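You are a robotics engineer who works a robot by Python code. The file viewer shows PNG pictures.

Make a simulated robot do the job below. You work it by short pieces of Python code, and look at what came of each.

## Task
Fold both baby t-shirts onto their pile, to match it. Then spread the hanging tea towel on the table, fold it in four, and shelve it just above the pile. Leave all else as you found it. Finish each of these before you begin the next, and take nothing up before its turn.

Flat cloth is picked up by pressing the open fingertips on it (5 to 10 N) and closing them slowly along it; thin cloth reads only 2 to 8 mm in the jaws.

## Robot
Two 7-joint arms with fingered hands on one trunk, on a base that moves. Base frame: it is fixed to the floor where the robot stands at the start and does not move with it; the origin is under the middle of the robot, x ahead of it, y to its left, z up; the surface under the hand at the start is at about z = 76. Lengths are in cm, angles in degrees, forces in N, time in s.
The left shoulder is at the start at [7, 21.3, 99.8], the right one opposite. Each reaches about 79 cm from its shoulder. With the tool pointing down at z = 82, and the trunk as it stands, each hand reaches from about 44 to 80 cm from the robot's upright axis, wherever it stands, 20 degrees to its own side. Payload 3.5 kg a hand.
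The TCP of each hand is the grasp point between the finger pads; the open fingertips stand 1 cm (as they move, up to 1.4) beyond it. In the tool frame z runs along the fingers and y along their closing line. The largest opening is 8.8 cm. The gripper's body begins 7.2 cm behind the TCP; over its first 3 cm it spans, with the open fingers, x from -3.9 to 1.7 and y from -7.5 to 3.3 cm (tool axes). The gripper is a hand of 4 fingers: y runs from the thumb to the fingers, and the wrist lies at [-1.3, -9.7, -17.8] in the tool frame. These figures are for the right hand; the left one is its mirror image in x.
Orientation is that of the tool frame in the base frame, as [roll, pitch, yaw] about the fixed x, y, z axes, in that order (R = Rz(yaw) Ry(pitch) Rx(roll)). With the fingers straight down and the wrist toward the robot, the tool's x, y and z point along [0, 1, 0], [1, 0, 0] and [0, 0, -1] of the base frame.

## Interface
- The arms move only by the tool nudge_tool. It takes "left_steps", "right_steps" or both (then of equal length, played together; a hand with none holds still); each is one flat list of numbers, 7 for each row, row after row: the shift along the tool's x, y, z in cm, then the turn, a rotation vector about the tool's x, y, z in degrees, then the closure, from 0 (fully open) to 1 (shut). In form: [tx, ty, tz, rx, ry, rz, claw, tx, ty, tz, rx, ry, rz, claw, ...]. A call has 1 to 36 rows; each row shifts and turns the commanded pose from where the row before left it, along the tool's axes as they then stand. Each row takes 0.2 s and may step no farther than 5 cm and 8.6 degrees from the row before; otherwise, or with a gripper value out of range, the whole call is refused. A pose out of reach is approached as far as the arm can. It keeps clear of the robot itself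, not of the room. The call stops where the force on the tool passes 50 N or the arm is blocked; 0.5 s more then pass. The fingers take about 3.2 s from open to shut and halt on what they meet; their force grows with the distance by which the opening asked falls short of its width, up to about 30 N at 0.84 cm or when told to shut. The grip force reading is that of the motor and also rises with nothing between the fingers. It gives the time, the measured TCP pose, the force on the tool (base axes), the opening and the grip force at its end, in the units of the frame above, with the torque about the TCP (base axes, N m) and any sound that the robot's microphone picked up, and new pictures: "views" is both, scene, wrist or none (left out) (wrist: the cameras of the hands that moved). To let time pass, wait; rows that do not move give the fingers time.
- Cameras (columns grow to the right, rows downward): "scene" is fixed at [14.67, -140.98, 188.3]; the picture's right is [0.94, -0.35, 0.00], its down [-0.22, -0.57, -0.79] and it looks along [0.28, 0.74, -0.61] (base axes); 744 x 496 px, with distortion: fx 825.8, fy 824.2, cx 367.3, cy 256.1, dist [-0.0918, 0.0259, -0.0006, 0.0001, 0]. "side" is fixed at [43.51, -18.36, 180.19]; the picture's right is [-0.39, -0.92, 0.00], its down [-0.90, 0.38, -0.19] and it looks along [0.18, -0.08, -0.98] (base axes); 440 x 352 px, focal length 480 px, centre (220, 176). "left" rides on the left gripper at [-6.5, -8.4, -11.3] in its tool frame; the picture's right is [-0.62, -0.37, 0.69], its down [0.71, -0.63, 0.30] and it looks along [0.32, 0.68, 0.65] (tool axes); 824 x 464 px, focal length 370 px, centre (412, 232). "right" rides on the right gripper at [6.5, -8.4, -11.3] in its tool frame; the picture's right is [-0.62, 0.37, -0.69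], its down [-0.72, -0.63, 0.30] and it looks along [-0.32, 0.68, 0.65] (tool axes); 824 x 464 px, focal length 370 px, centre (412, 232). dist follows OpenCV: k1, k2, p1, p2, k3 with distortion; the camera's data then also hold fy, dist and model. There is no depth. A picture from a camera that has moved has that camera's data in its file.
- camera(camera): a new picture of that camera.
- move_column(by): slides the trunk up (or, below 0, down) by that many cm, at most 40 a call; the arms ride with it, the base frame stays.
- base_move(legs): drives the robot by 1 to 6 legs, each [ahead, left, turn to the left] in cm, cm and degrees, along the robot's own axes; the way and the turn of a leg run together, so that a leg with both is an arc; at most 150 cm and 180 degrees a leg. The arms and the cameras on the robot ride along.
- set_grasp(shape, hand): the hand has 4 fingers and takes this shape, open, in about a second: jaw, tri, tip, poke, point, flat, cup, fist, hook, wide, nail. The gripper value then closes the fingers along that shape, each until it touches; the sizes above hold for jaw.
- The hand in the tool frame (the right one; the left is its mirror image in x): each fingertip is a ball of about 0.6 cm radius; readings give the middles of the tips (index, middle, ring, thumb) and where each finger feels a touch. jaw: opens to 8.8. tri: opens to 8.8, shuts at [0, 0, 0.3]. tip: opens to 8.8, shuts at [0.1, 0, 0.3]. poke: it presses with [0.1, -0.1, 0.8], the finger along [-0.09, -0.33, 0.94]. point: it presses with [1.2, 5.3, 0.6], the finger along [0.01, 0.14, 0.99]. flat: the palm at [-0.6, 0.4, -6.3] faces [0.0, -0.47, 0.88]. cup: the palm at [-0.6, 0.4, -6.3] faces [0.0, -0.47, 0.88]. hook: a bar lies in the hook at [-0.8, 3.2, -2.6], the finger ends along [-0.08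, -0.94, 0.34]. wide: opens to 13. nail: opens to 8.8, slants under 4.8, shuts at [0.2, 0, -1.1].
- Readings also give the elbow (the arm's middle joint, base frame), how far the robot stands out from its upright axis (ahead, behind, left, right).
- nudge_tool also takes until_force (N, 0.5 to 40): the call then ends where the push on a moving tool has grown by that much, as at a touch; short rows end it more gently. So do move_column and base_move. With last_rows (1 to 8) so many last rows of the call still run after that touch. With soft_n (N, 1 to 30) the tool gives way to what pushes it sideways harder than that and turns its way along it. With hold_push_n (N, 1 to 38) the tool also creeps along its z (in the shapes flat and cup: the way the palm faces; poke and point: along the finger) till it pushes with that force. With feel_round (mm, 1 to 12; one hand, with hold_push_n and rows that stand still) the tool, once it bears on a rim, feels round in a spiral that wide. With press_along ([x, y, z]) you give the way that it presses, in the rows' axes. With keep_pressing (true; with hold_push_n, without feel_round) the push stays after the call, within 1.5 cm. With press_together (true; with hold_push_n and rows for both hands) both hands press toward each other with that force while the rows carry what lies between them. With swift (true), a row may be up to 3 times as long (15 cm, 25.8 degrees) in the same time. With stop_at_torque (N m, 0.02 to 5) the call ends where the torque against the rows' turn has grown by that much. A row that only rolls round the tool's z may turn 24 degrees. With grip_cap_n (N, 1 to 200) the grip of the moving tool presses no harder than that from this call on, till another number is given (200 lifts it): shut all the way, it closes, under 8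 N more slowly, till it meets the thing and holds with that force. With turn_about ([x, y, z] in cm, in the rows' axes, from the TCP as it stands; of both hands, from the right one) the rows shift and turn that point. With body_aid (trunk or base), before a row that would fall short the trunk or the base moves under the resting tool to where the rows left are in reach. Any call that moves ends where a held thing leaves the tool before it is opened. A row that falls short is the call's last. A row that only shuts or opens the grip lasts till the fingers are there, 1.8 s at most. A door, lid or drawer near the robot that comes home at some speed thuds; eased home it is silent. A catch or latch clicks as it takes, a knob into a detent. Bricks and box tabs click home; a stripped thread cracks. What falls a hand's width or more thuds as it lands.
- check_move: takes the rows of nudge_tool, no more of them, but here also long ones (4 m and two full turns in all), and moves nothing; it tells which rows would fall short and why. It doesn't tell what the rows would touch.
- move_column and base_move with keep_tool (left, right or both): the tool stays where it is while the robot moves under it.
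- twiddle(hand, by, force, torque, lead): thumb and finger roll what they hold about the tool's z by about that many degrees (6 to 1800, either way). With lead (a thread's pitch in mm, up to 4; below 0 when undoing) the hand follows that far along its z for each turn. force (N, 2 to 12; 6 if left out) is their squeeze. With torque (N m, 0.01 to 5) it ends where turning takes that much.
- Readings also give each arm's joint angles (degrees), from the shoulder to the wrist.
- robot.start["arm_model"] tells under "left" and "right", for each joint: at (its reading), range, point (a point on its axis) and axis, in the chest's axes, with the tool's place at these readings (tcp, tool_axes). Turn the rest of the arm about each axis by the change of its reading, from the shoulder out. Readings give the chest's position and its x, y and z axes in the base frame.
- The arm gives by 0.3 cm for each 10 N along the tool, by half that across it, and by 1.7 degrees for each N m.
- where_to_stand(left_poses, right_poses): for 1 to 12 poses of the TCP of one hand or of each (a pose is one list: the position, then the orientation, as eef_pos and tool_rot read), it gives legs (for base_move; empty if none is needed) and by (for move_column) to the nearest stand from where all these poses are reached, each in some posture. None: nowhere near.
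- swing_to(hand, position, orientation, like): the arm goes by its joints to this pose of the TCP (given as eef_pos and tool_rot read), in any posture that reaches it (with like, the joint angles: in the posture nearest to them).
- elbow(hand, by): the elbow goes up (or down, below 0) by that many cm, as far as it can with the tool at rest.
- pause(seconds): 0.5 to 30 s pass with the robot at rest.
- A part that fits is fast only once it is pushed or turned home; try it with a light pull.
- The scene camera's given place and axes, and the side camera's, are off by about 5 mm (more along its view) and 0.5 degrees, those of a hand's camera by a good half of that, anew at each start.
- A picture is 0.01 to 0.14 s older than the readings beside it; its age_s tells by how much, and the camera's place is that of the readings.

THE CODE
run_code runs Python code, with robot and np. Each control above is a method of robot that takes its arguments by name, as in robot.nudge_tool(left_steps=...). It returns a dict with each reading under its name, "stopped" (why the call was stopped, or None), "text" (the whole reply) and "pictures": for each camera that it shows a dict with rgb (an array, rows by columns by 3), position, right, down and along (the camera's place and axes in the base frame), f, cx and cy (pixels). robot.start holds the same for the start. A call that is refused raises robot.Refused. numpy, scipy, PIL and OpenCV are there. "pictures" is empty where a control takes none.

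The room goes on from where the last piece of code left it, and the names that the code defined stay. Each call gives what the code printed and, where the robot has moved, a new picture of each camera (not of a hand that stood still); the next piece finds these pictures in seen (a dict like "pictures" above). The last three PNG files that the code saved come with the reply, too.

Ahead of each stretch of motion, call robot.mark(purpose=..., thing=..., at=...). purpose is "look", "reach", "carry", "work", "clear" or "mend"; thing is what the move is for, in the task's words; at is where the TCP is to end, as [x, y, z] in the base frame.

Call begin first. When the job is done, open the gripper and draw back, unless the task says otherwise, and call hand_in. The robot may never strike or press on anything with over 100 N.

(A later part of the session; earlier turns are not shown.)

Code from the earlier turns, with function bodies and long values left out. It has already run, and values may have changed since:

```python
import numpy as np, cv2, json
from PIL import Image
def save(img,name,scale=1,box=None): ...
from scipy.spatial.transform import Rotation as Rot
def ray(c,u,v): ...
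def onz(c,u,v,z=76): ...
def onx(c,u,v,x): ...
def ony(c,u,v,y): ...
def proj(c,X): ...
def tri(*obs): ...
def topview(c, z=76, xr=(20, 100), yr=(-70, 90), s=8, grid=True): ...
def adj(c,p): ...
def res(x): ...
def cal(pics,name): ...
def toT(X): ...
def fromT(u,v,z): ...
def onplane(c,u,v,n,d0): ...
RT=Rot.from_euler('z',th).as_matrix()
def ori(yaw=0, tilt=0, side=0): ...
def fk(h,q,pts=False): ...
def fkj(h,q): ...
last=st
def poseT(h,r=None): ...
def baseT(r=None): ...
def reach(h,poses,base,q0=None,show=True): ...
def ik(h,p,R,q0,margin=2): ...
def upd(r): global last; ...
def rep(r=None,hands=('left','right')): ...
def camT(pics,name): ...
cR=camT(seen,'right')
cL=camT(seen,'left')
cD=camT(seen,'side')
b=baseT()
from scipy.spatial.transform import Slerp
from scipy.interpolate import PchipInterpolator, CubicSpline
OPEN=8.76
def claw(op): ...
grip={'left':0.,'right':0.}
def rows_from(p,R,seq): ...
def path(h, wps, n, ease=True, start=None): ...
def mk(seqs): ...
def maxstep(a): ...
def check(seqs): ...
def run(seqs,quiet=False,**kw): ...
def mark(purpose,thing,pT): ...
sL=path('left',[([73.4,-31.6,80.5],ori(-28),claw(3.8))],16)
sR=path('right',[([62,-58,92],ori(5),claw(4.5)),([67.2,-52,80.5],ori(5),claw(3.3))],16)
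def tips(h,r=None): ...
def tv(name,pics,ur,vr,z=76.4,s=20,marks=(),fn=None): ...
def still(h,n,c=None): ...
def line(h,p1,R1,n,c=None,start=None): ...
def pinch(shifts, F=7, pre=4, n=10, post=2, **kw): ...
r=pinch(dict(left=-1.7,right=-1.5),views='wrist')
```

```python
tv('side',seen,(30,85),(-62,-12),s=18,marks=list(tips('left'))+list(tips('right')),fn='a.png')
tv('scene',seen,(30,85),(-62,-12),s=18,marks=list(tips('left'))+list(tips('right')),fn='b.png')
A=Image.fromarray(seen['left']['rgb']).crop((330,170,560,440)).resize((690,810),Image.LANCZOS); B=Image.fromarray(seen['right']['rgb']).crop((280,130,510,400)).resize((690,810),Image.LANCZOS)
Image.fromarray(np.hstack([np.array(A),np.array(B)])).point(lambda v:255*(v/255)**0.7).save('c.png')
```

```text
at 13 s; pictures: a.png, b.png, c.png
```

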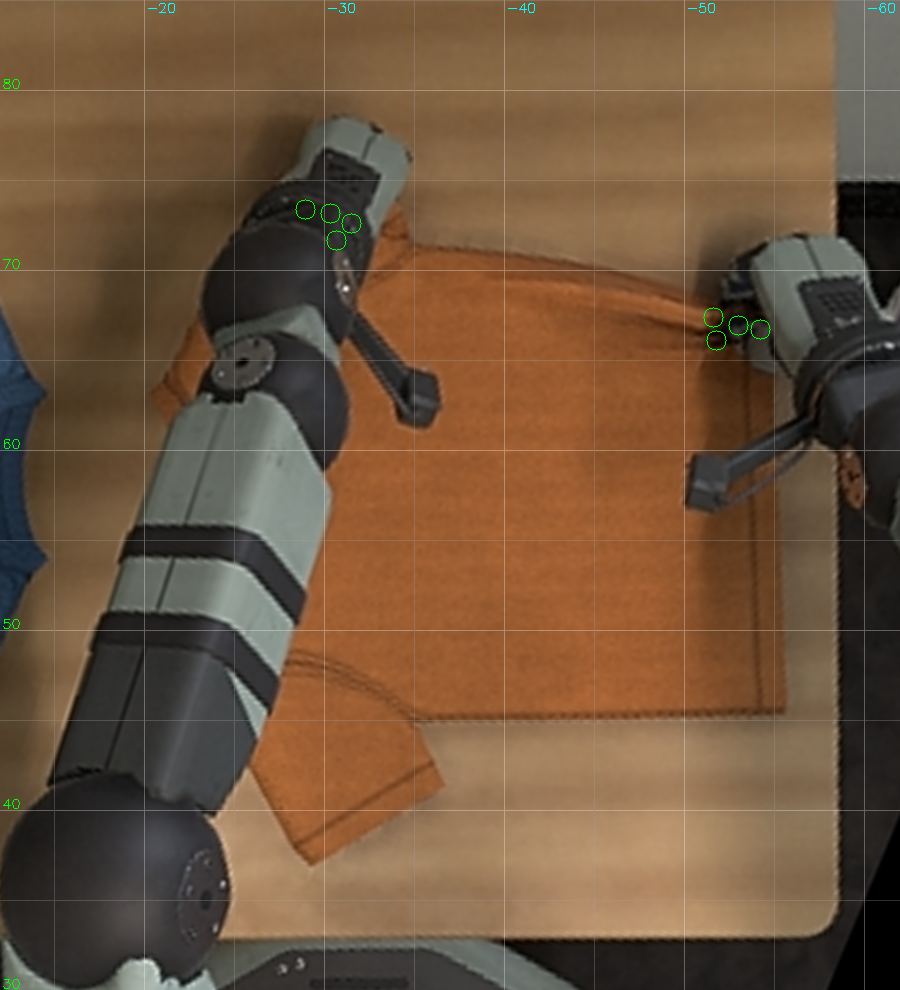

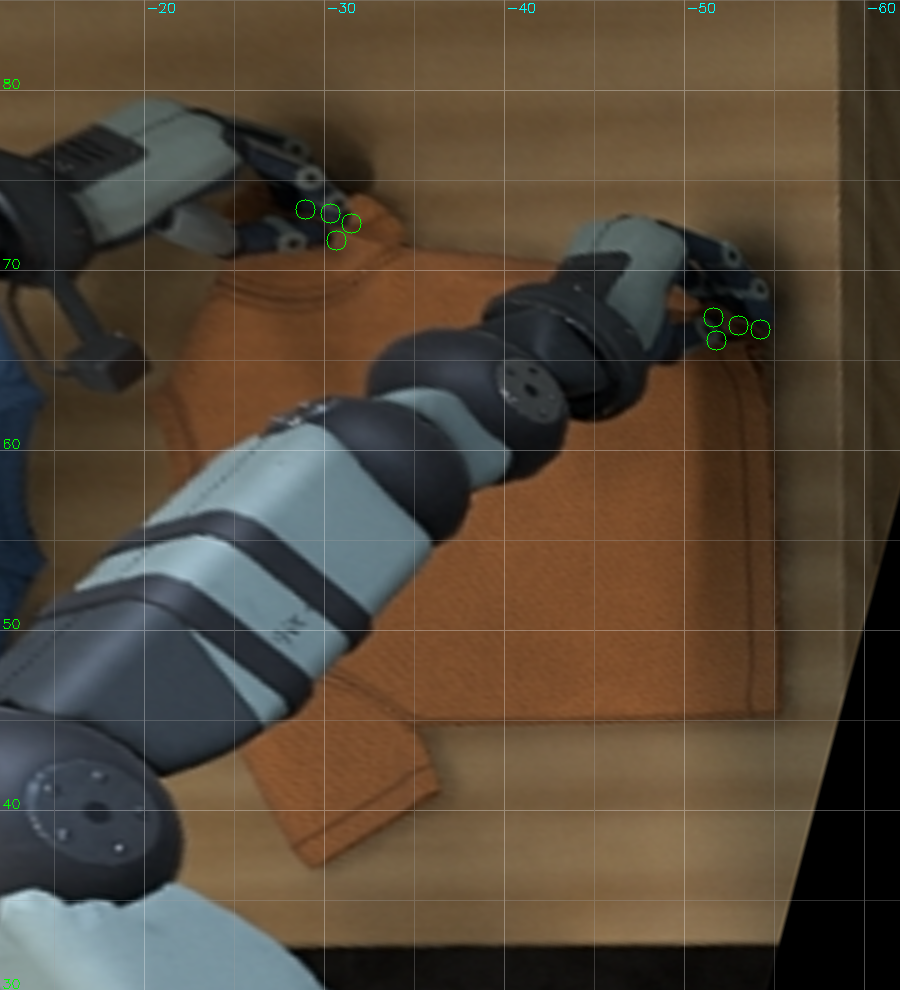

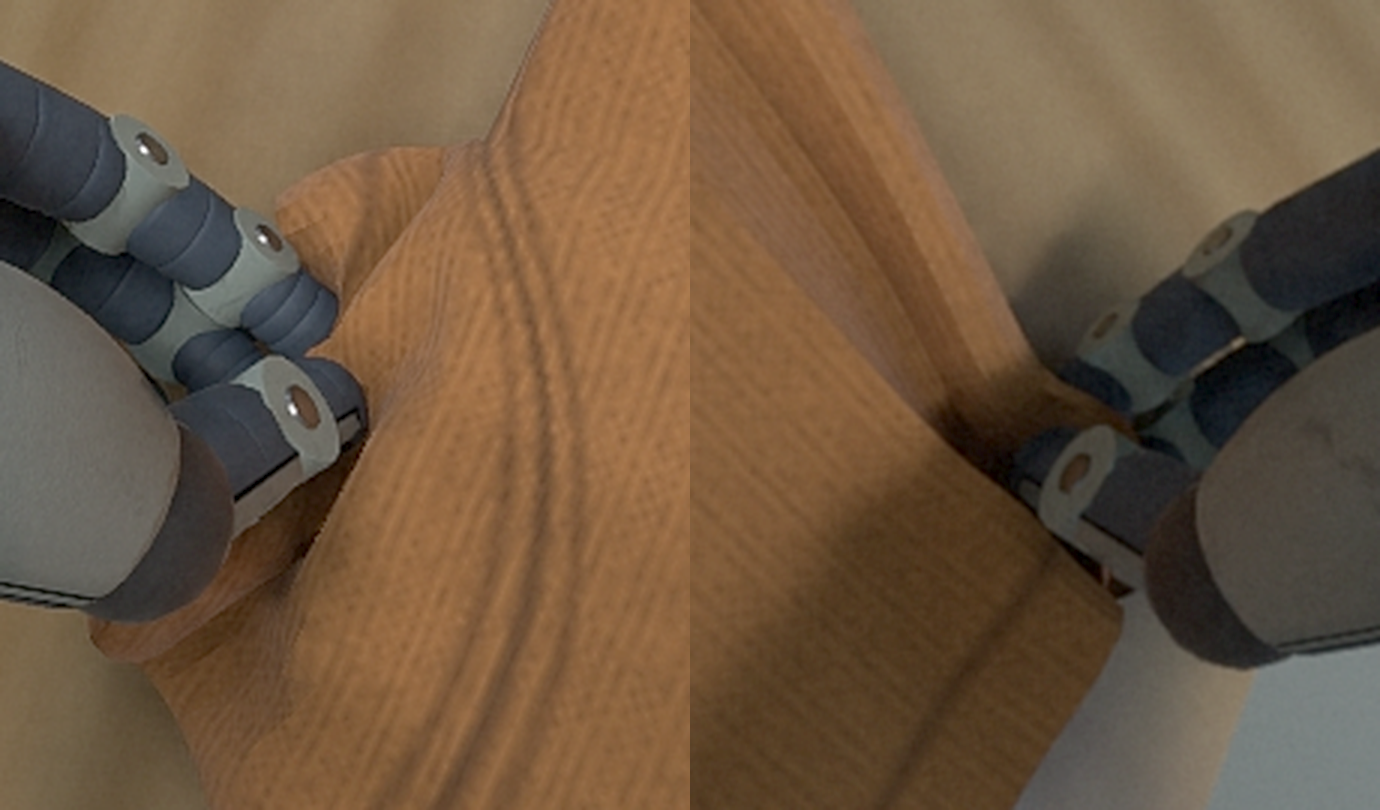

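```python
mark('work','orange baby t-shirt',[56,-31.3,79.3])
sL=path('left',[([72.3,-31,81.5],ori(-22,5),1,1),([66,-31.2,85.6],ori(-5,17),1,2),([59.8,-31.3,83.5],ori(8,28),1,3),([56.2,-31.3,79.8],ori(15,35),1,4)],18)
sR=path('right',[([66.6,-52,79.0],ori(5,5),1,1),([65.8,-52,80.6],ori(3,17),1,2),([64.0,-52,80.2],ori(0,28),1,3),([62.8,-52,79.2],ori(0,35),1,4)],18)
check(dict(left=sL,right=sR))
r=run(dict(left=sL,right=sR))
```

```text
{'left_steps': (np.float64(2.56), np.float64(5.76)), 'right_steps': (np.float64(0.59), np.float64(3.37))}
every row is in reach
left fingertips at the last pose, as now bent (base frame): [[54.0, -36.4, 79.6], [53.6, -35.2, 79.6], [53.0, -33.9, 79.6], [52.7, -36.3, 79.3]]
right fingertips at the last pose, as now bent (base frame): [[58.8, -57.4, 79.1], [58.2, -58.7, 78.9], [57.7, -59.9, 78.9], [57.6, -57.4, 78.8]]
t 17.4 stopped None base [  2.3 -40.9   1.1  99.6]
  left [ 56.09 -31.16  79.34] z [ 0.55  0.15 -0.82] y [0.8  0.21 0.57] F [-0.1, -0.3, 0.1] open 0.0 grip 30.2 q [122, -18, 37, 114, 82, 38, 64]
  right [ 62.66 -52.07  78.74] z [ 0.56  0.   -0.83] y [ 0.83 -0.    0.56] F [-0.4, 0.5, 0.2] open 0.18 grip 30.0 q [127, -8, 18, 111, 34, 53, 24]
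at 17 s; pictures: scene, right, left, side
```

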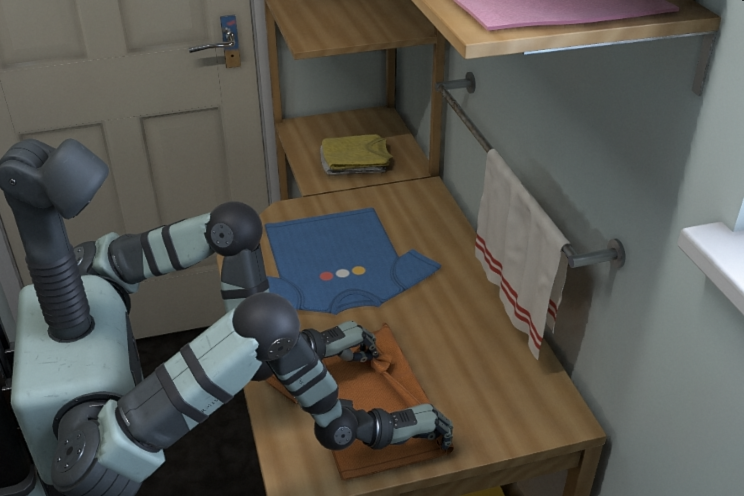

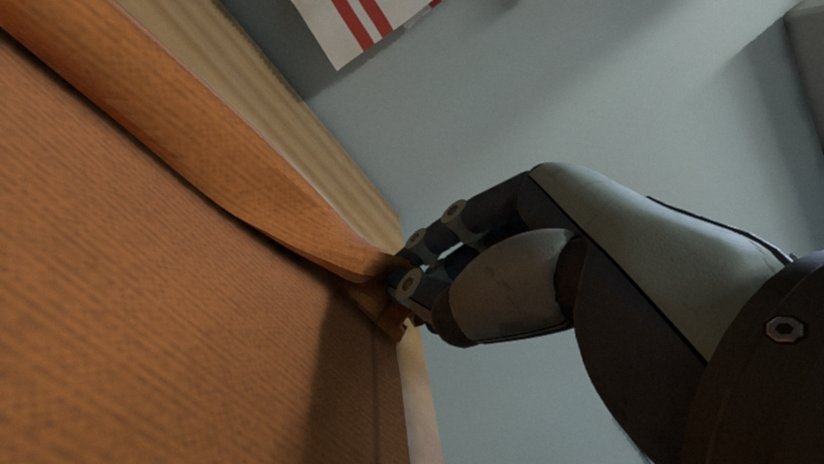

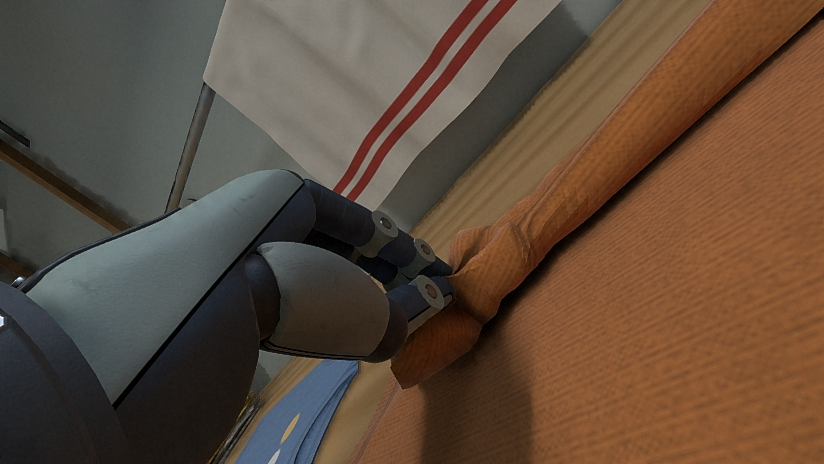

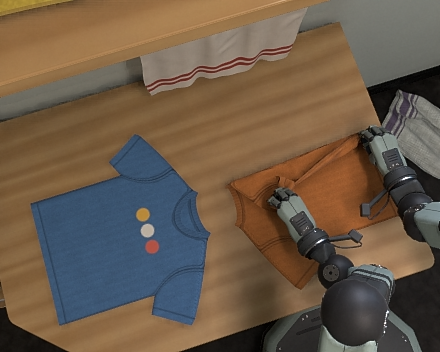

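```python
def zoom(name,pics,box,s,g=0.8): 
    im=Image.fromarray(pics[name]['rgb']).crop(box); return im.resize((int(im.width*s),int(im.height*s)),Image.LANCZOS).point(lambda v:255*(v/255)**g)
tv('side',seen,(30,80),(-62,-12),z=76.8,s=18,marks=list(tips('left'))+list(tips('right')),fn='a.png')
zoom('scene',seen,(290,310,490,490),5).save('b.png')
```

```text
at 17 s; pictures: a.png, b.png
```

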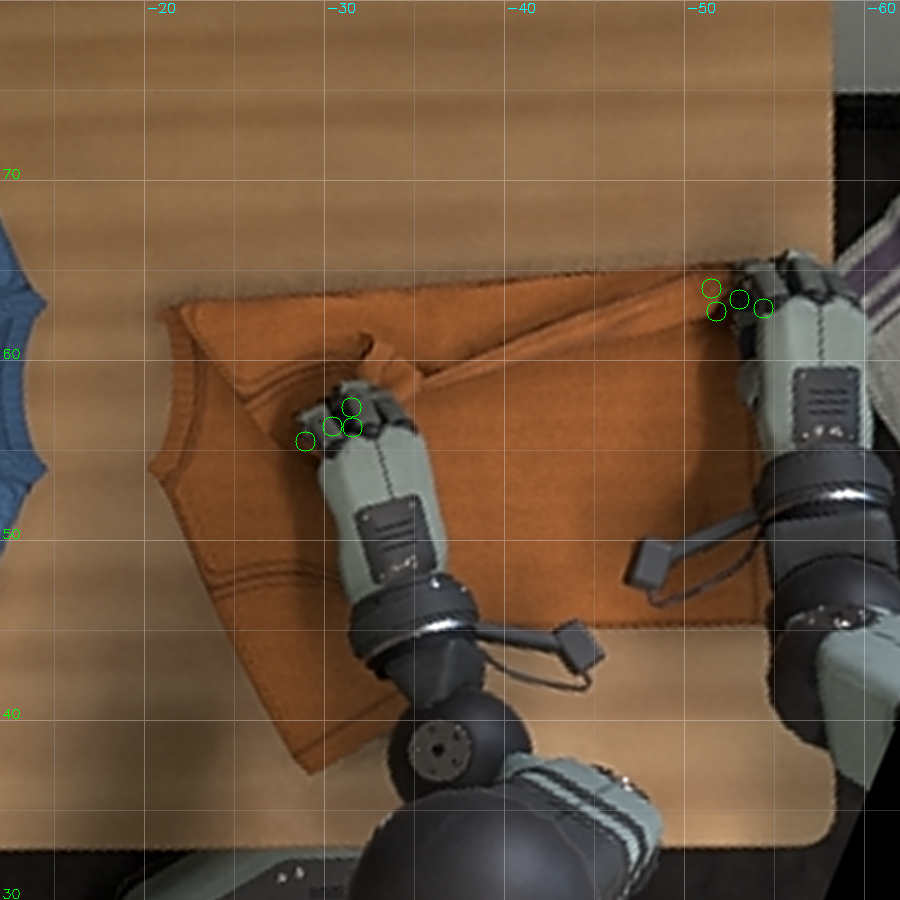

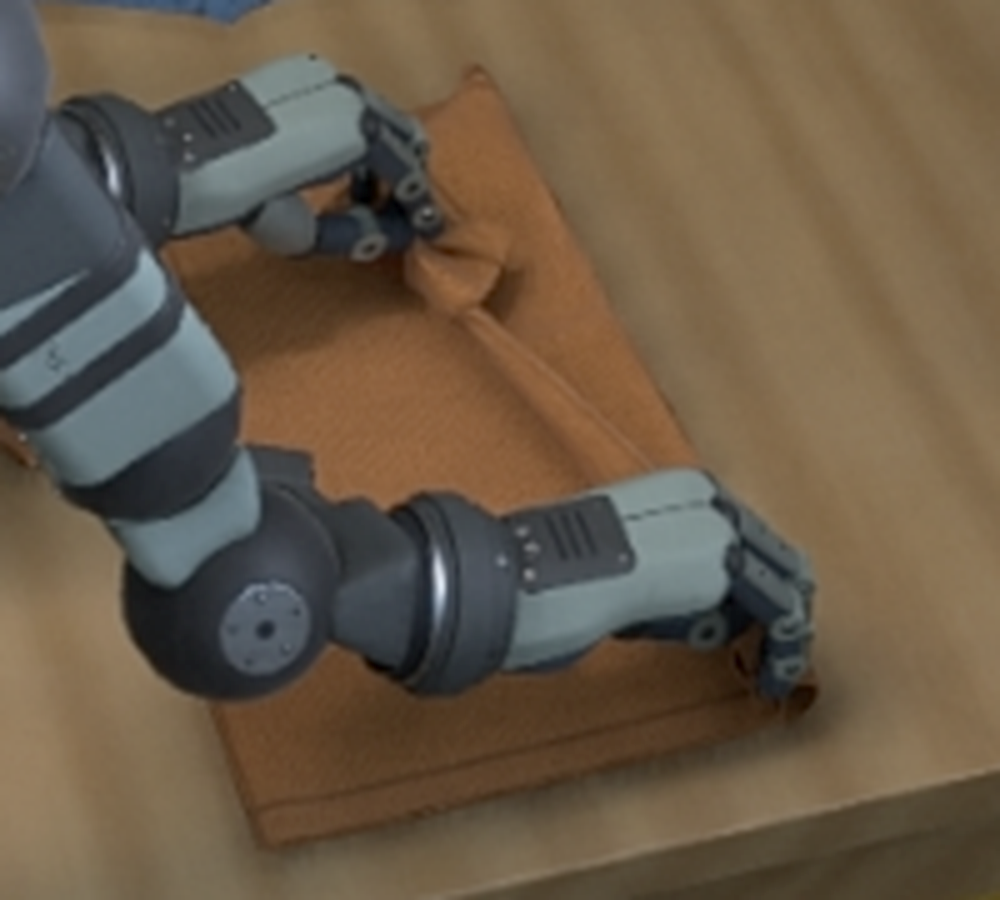

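```python
mark('work','orange baby t-shirt',[60.6,-31.3,79.5])
sL=path('left',[([59,-31.2,82.2],ori(12,33),1,1),([63,-31.2,82.6],ori(12,33),1,2),([61.8,-31.2,81.2],ori(14,35),1,3),([60.6,-31.2,79.6],ori(15,35),1,4)],11)
sR=path('right',[([63.6,-52,79.3],ori(0,35),1,2),([63.6,-52,78.8],ori(0,35),1,4)],11)
r=run(dict(left=sL,right=sR),views='scene')
def both(ur,vr,z=76.8,s=16,fn='a.png',marks=None,pics=None):
    pics=pics or {**robot.camera(camera='side')['pictures'],**robot.camera(camera='scene')['pictures']}
    m=list(tips('left'))+list(tips('right')) if marks is None else marks
    Image.fromarray(np.hstack([tv('side',pics,ur,vr,z,s,m),tv('scene',pics,ur,vr,z,s,m)])).save(fn); return pics
pc=both((32,76),(-60,-14))
zoom('scene',pc,(290,310,490,490),5).save('b.png')
```

```text
t 20.2 stopped None base [  2.3 -40.9   1.1  99.7]
  left [ 60.66 -31.29  79.64] z [ 0.55  0.15 -0.82] y [0.79 0.21 0.57] F [-0.3, -0.1, 0.2] open 0.0 grip 30.1 q [121, -15, 34, 105, 71, 40, 50]
  right [ 63.59 -52.    78.77] z [ 0.58 -0.   -0.82] y [0.82 0.   0.57] F [0.1, 0.2, -0.2] open 0.2 grip 30.3 q [126, -8, 17, 109, 32, 53, 23]
at 20 s; pictures: scene, right, left, side, a.png, b.png
```

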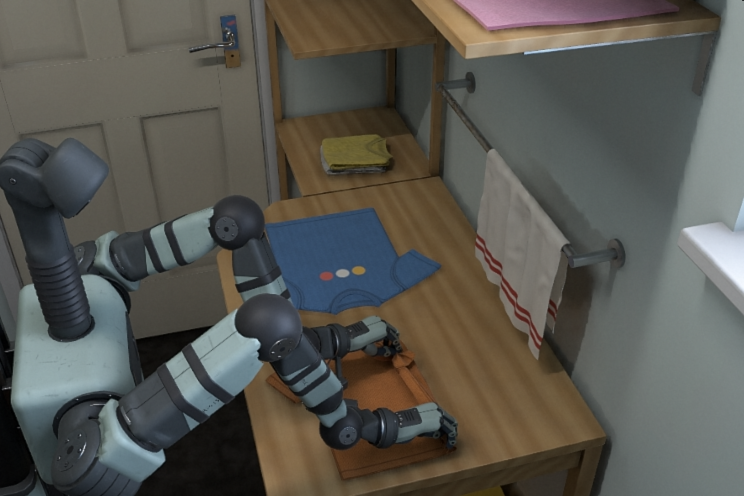

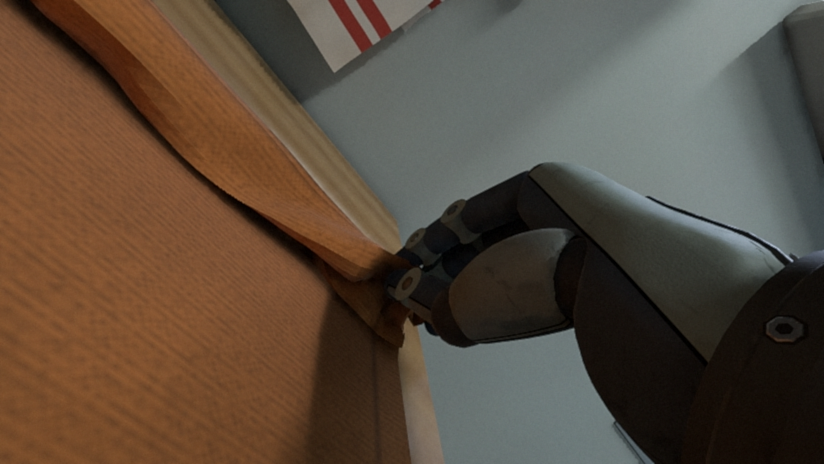

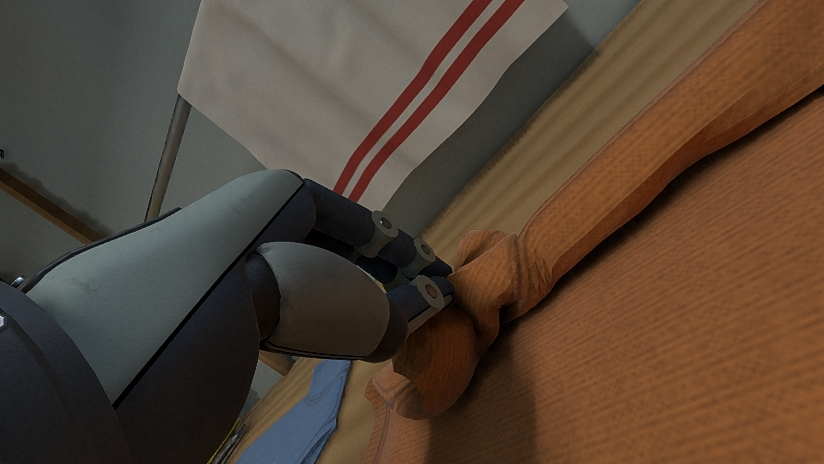

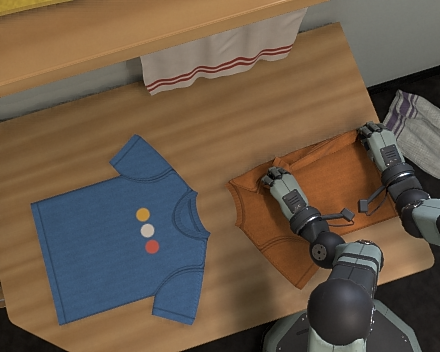

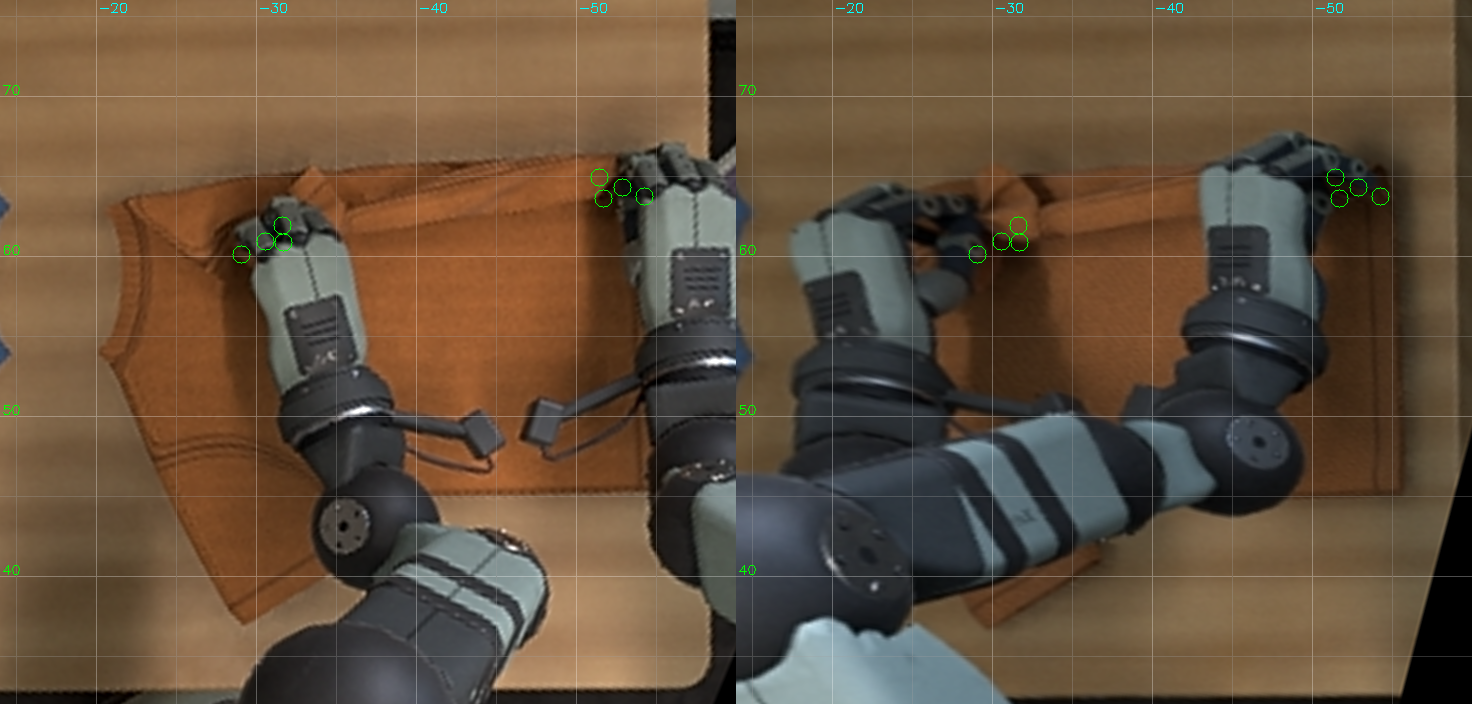

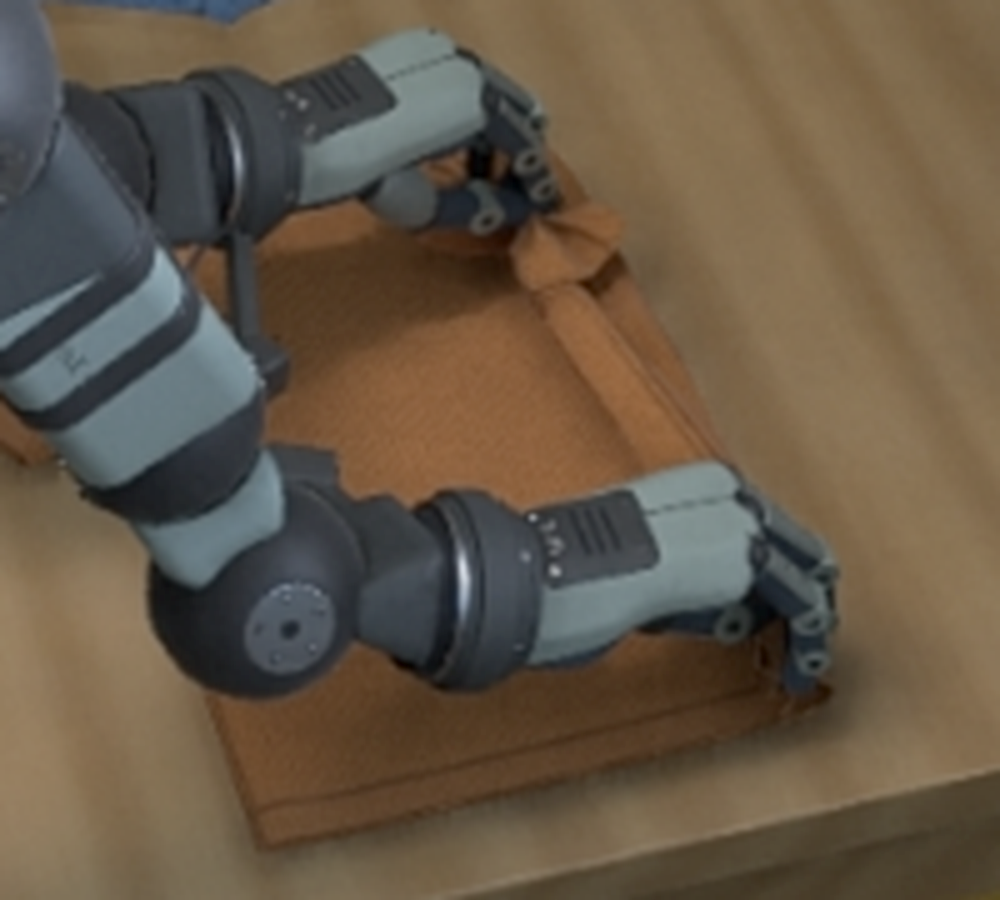

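```python
mark('clear','orange baby t-shirt',[59.5,-31.3,79.6])
sL=path('left',[([59.8,-31.3,79.6],ori(10,10),claw(4.5))],8)
sR=path('right',[([62.6,-52,79.0],ori(0,10),claw(4.5))],8)
r=run(dict(left=sL,right=sR))
pc=both((32,76),(-60,-14))
zoom('scene',pc,(290,310,490,490),5).save('b.png')
```

```text
t 23.4 stopped None base [  2.3 -40.9   1.1  99.7]
  left [ 59.75 -31.16  79.49] z [ 0.17  0.03 -0.98] y [0.97 0.17 0.17] F [-0.1, 0.1, 0.4] open 4.32 grip 0.1 q [129, 2, 37, 104, 46, 17, 16]
  right [ 62.59 -52.    79.  ] z [ 0.18  0.   -0.98] y [0.98 0.   0.18] F [0.3, 0.2, 0.0] open 4.39 grip 0.1 q [134, -4, 15, 103, 16, 15, 8]
at 24 s; pictures: scene, right, left, side, a.png, b.png
```

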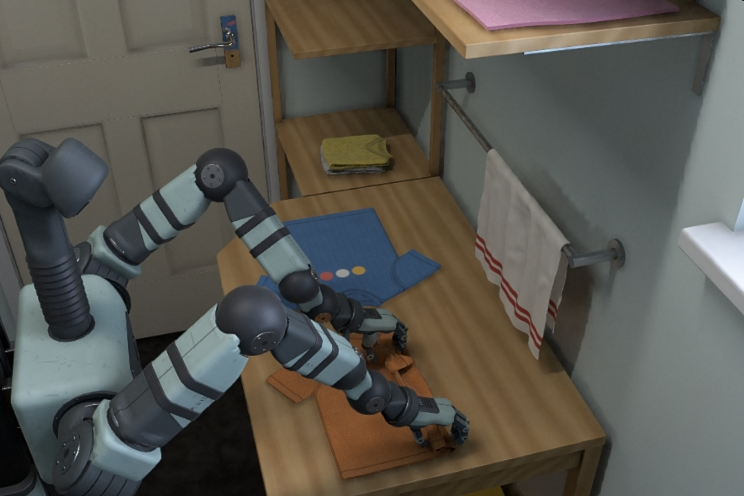

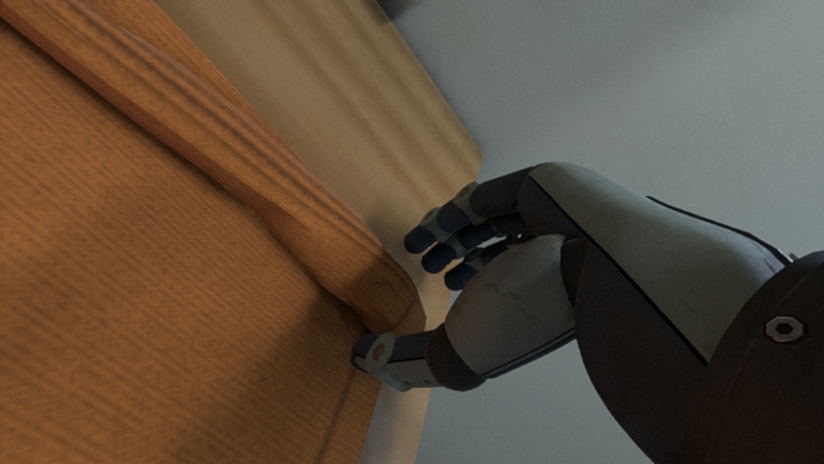

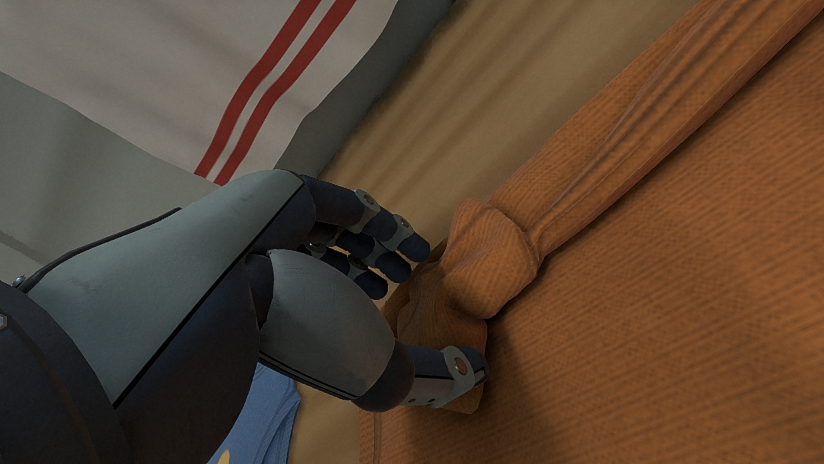

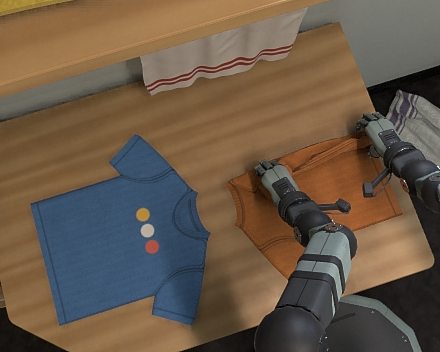

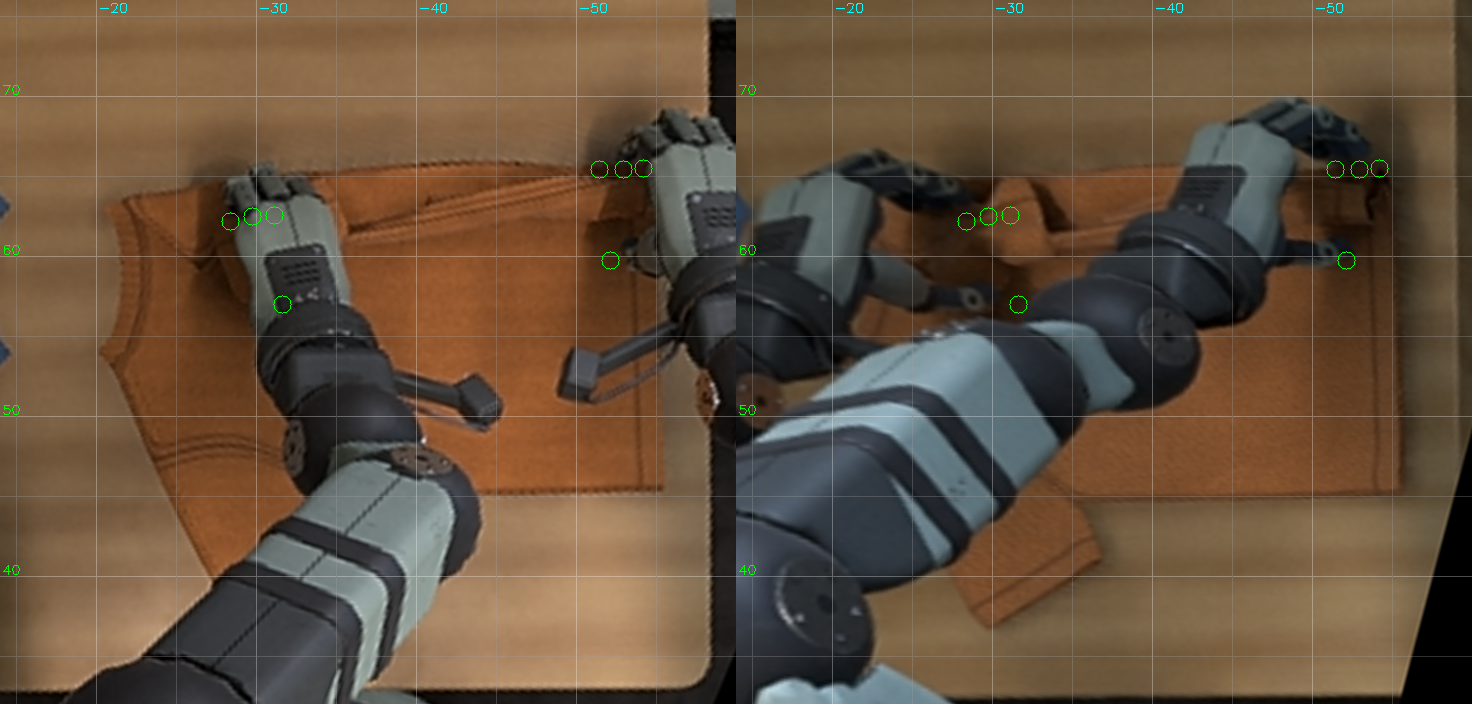

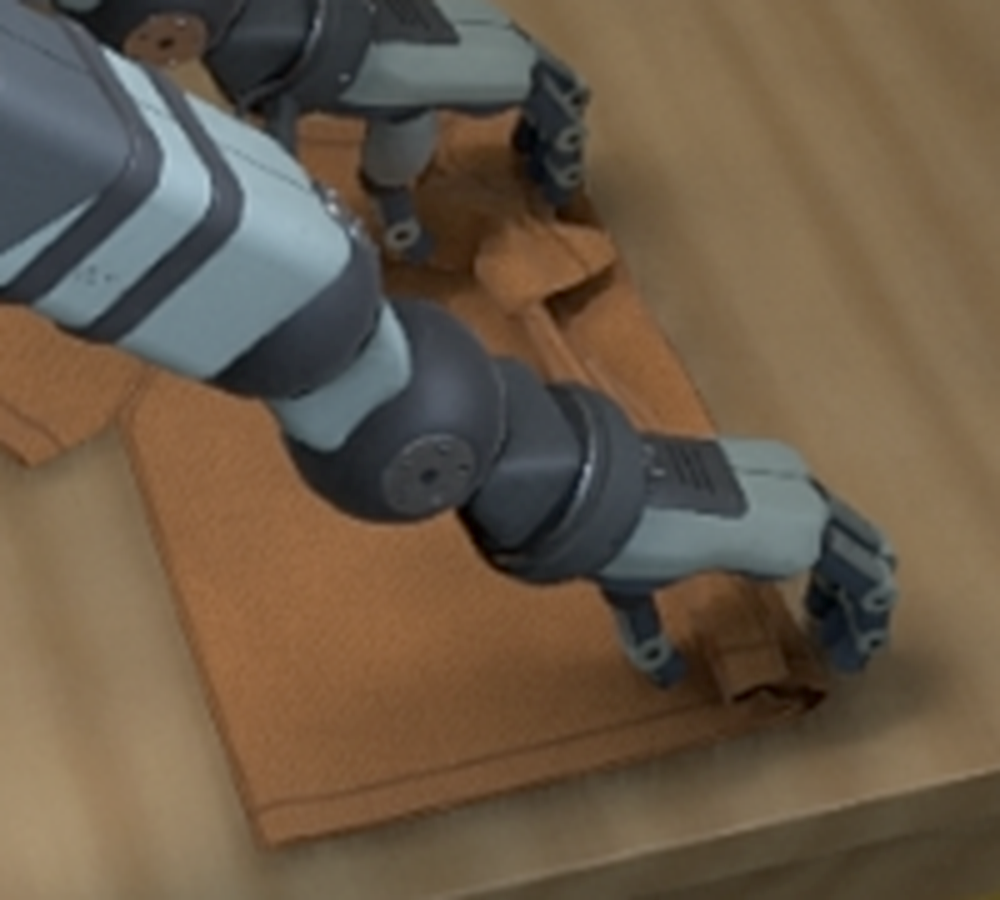

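```python
mark('work','orange baby t-shirt',[53,-33,78.4])
c=claw(4.5)
sL=path('left',[([61.8,-33.2,79.6],ori(0,-10),c,1),([61.6,-33.2,78.4],ori(0,-10),c,1.8),([52.5,-33.2,78.3],ori(0,-10),c,5)],16,ease=False)
sR=path('right',[([62.2,-52,79.3],ori(0,-10),c,1),([61.9,-52,78.3],ori(0,-10),c,1.8),([55.8,-52,78.25],ori(0,-10),c,5)],16,ease=False)
r=run(dict(left=sL,right=sR))
pc=both((32,76),(-60,-14))
zoom('scene',pc,(290,310,490,490),5).save('b.png')
```

```text
t 27.5 stopped None base [  2.3 -40.9   1.1  99.6]
  left [ 52.57 -33.23  78.37] z [-0.17 -0.   -0.99] y [ 0.99  0.   -0.17] F [-0.2, 0.0, 0.1] open 4.34 grip 0.1 q [132, 8, 42, 108, 42, -1, 4]
  right [ 55.84 -51.98  78.31] z [-0.17 -0.   -0.99] y [ 0.99  0.   -0.17] F [0.3, -0.2, 0.5] open 4.4 grip 0.0 q [139, -2, 17, 105, 16, -7, 6]
at 28 s; pictures: scene, right, left, side, a.png, b.png
```

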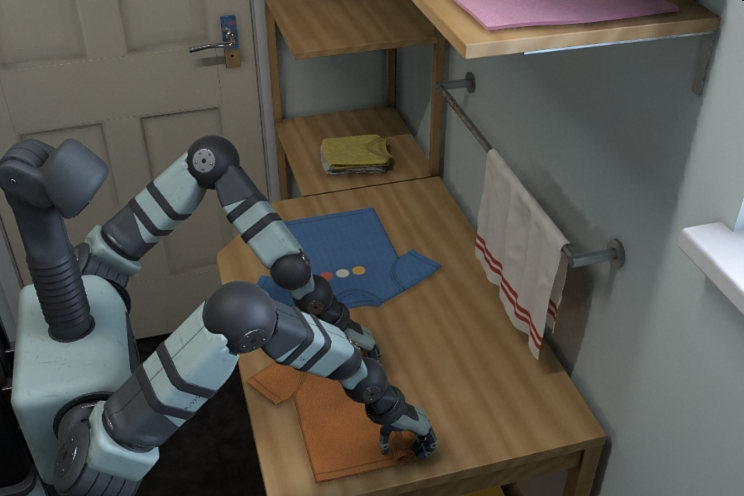

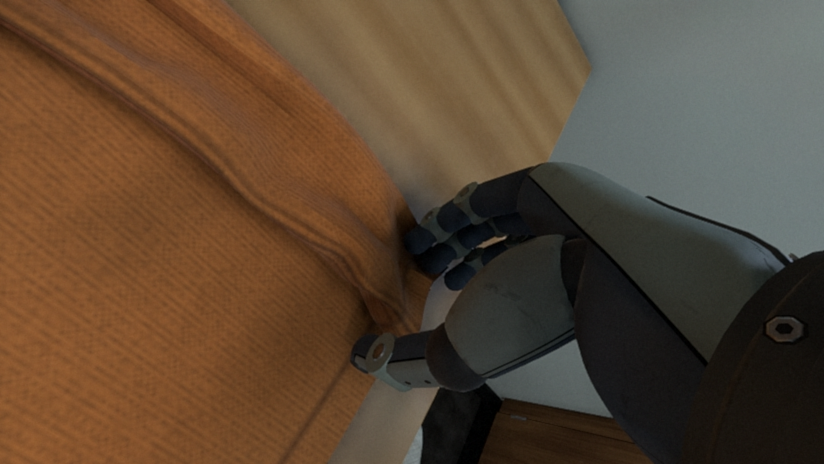

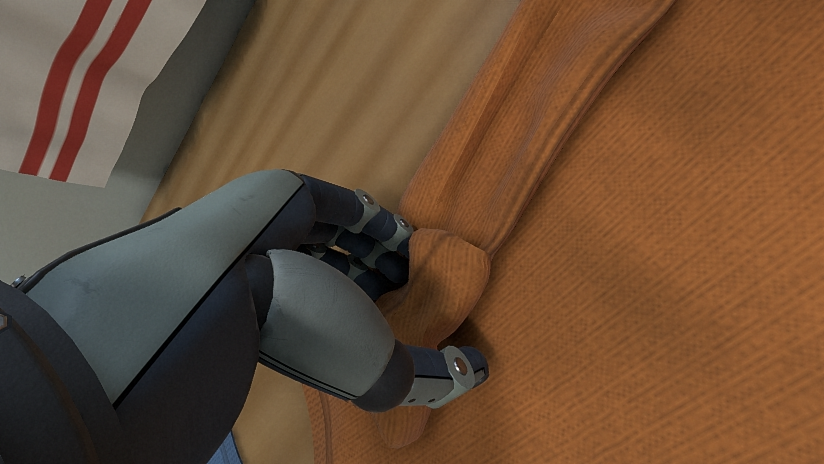

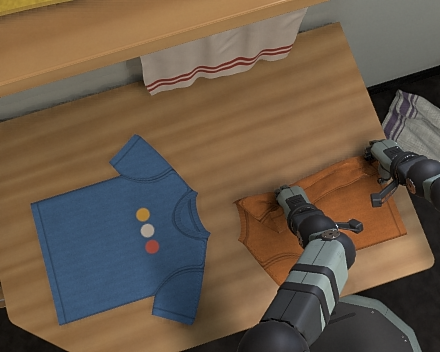

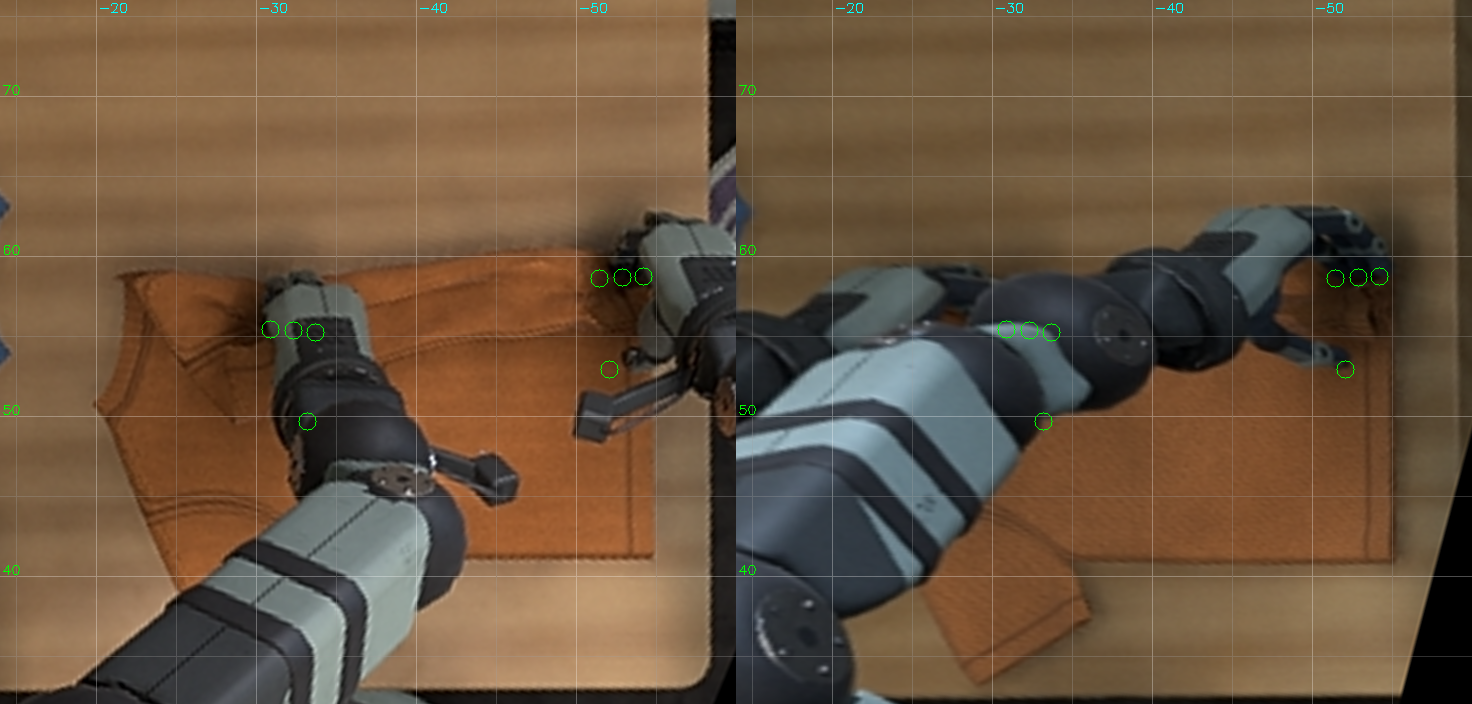

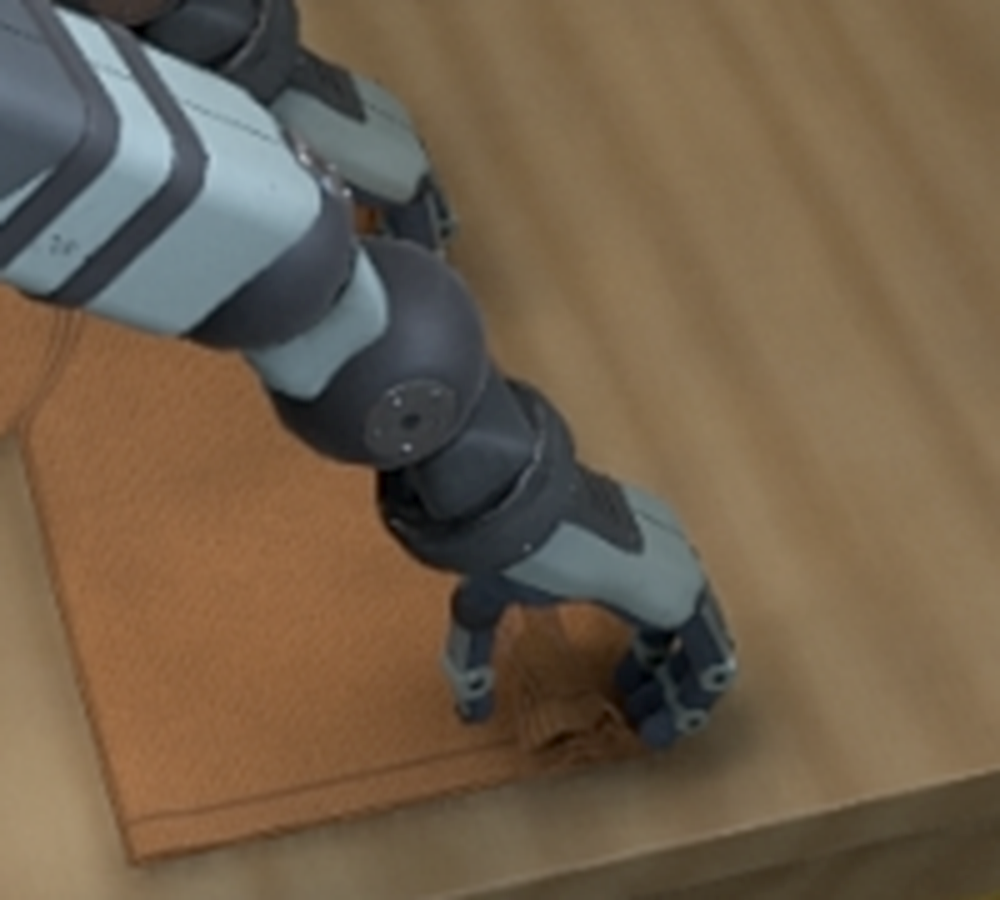

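```python
mark('mend','orange baby t-shirt',[52,-27,90])
c=claw(3.0)
sL=path('left',[([52.5,-33,82],ori(0,-8),claw(4.4),1),([52,-25,91],ori(-10,0),c,3)],9)
sR=path('right',[([55.8,-52,82],ori(0,-8),claw(4.4),1),([54,-55,90],ori(10,0),c,3)],9)
r=run(dict(left=sL,right=sR),views='both')
pc=both((30,70),(-60,-14),pics=r['pictures'])
Image.fromarray(np.hstack([tv('left',pc,(30,70),(-60,-14),76.8,16),tv('right',pc,(30,70),(-60,-14),76.8,16)])).save('b.png')
```

```text
t 29.8 stopped None base [  2.3 -40.9   1.1  99.6]
  left [ 51.94 -25.1   90.99] z [-0.  0. -1.] y [ 0.99 -0.17 -0.  ] F [-0.3, 0.2, 0.2] open 2.93 grip 0.2 q [153, 28, 38, 118, 40, -5, -17]
  right [ 54.   -54.96  90.  ] z [-0. -0. -1.] y [ 0.99  0.17 -0.  ] F [0.4, 0.0, -0.2] open 2.95 grip 0.0 q [160, 7, 14, 116, 10, -8, -7]
Traceback (most recent call last):
  File "code14", line 9, in both
    Image.fromarray(np.hstack([tv('side',pics,ur,vr,z,s,m),tv('scene',pics,ur,vr,z,s,m)])).save(fn); return pics
                               ~~^^^^^^^^^^^^^^^^^^^^^^^^^
  File "code9", line 9, in tv
    im=topview(camT(pics,name),z,ur,vr,s)
               ~~~~^^^^^^^^^^^
  File "code8", line 3, in camT
    c=dict(cal(pics,name))
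           ~~~^^^^^^^^^^^
  File "code4", line 47, in cal
    return adj(pics[name],CAL['S' if name=='scene' else 'D']) if name in('scene','side') else pics[name]
               ~~~~^^^^^^
KeyError: 'side'
at 30 s; pictures: scene, right, left, side
```

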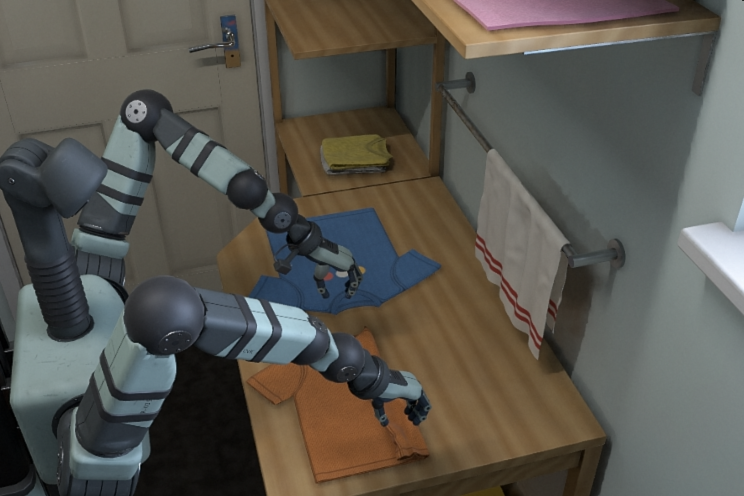

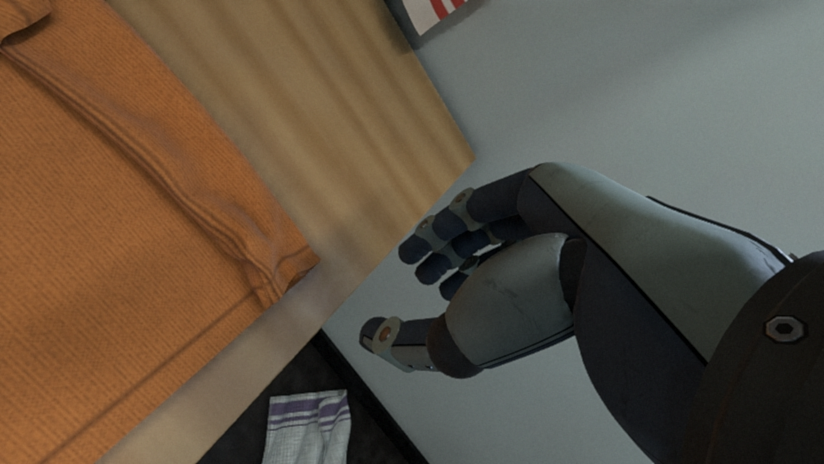

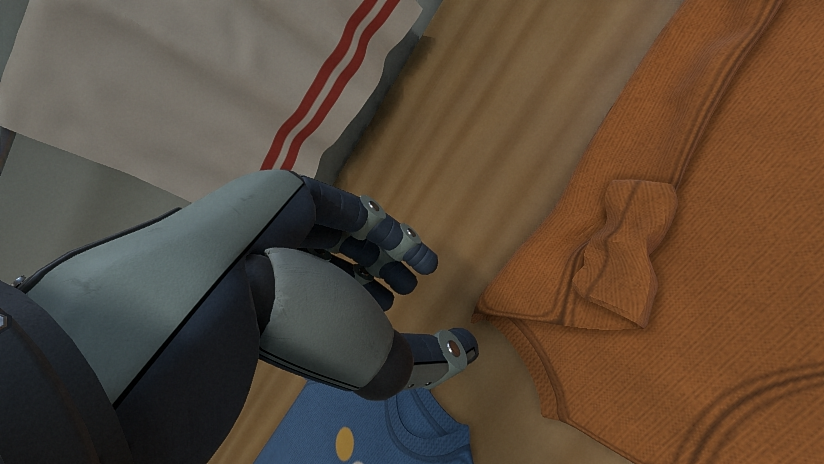

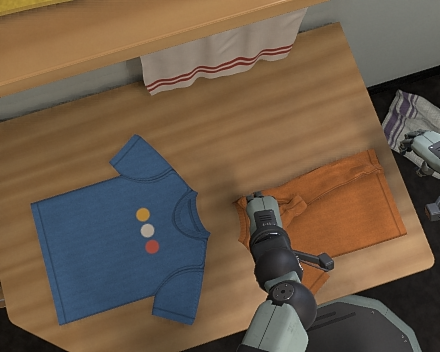

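```python
pc=both((30,70),(-60,-14),pics=seen)
Image.fromarray(np.hstack([tv('left',pc,(42,66),(-44,-16),77,28),tv('right',pc,(42,66),(-58,-32),77,28)])).save('b.png')
A=zoom('left',seen,(460,100,740,380),2.7); B=zoom('right',seen,(80,80,360,360),2.7)
Image.fromarray(np.hstack([np.array(A),np.array(B)])).save('c.png')
```

```text
at 30 s; pictures: a.png, b.png, c.png
```

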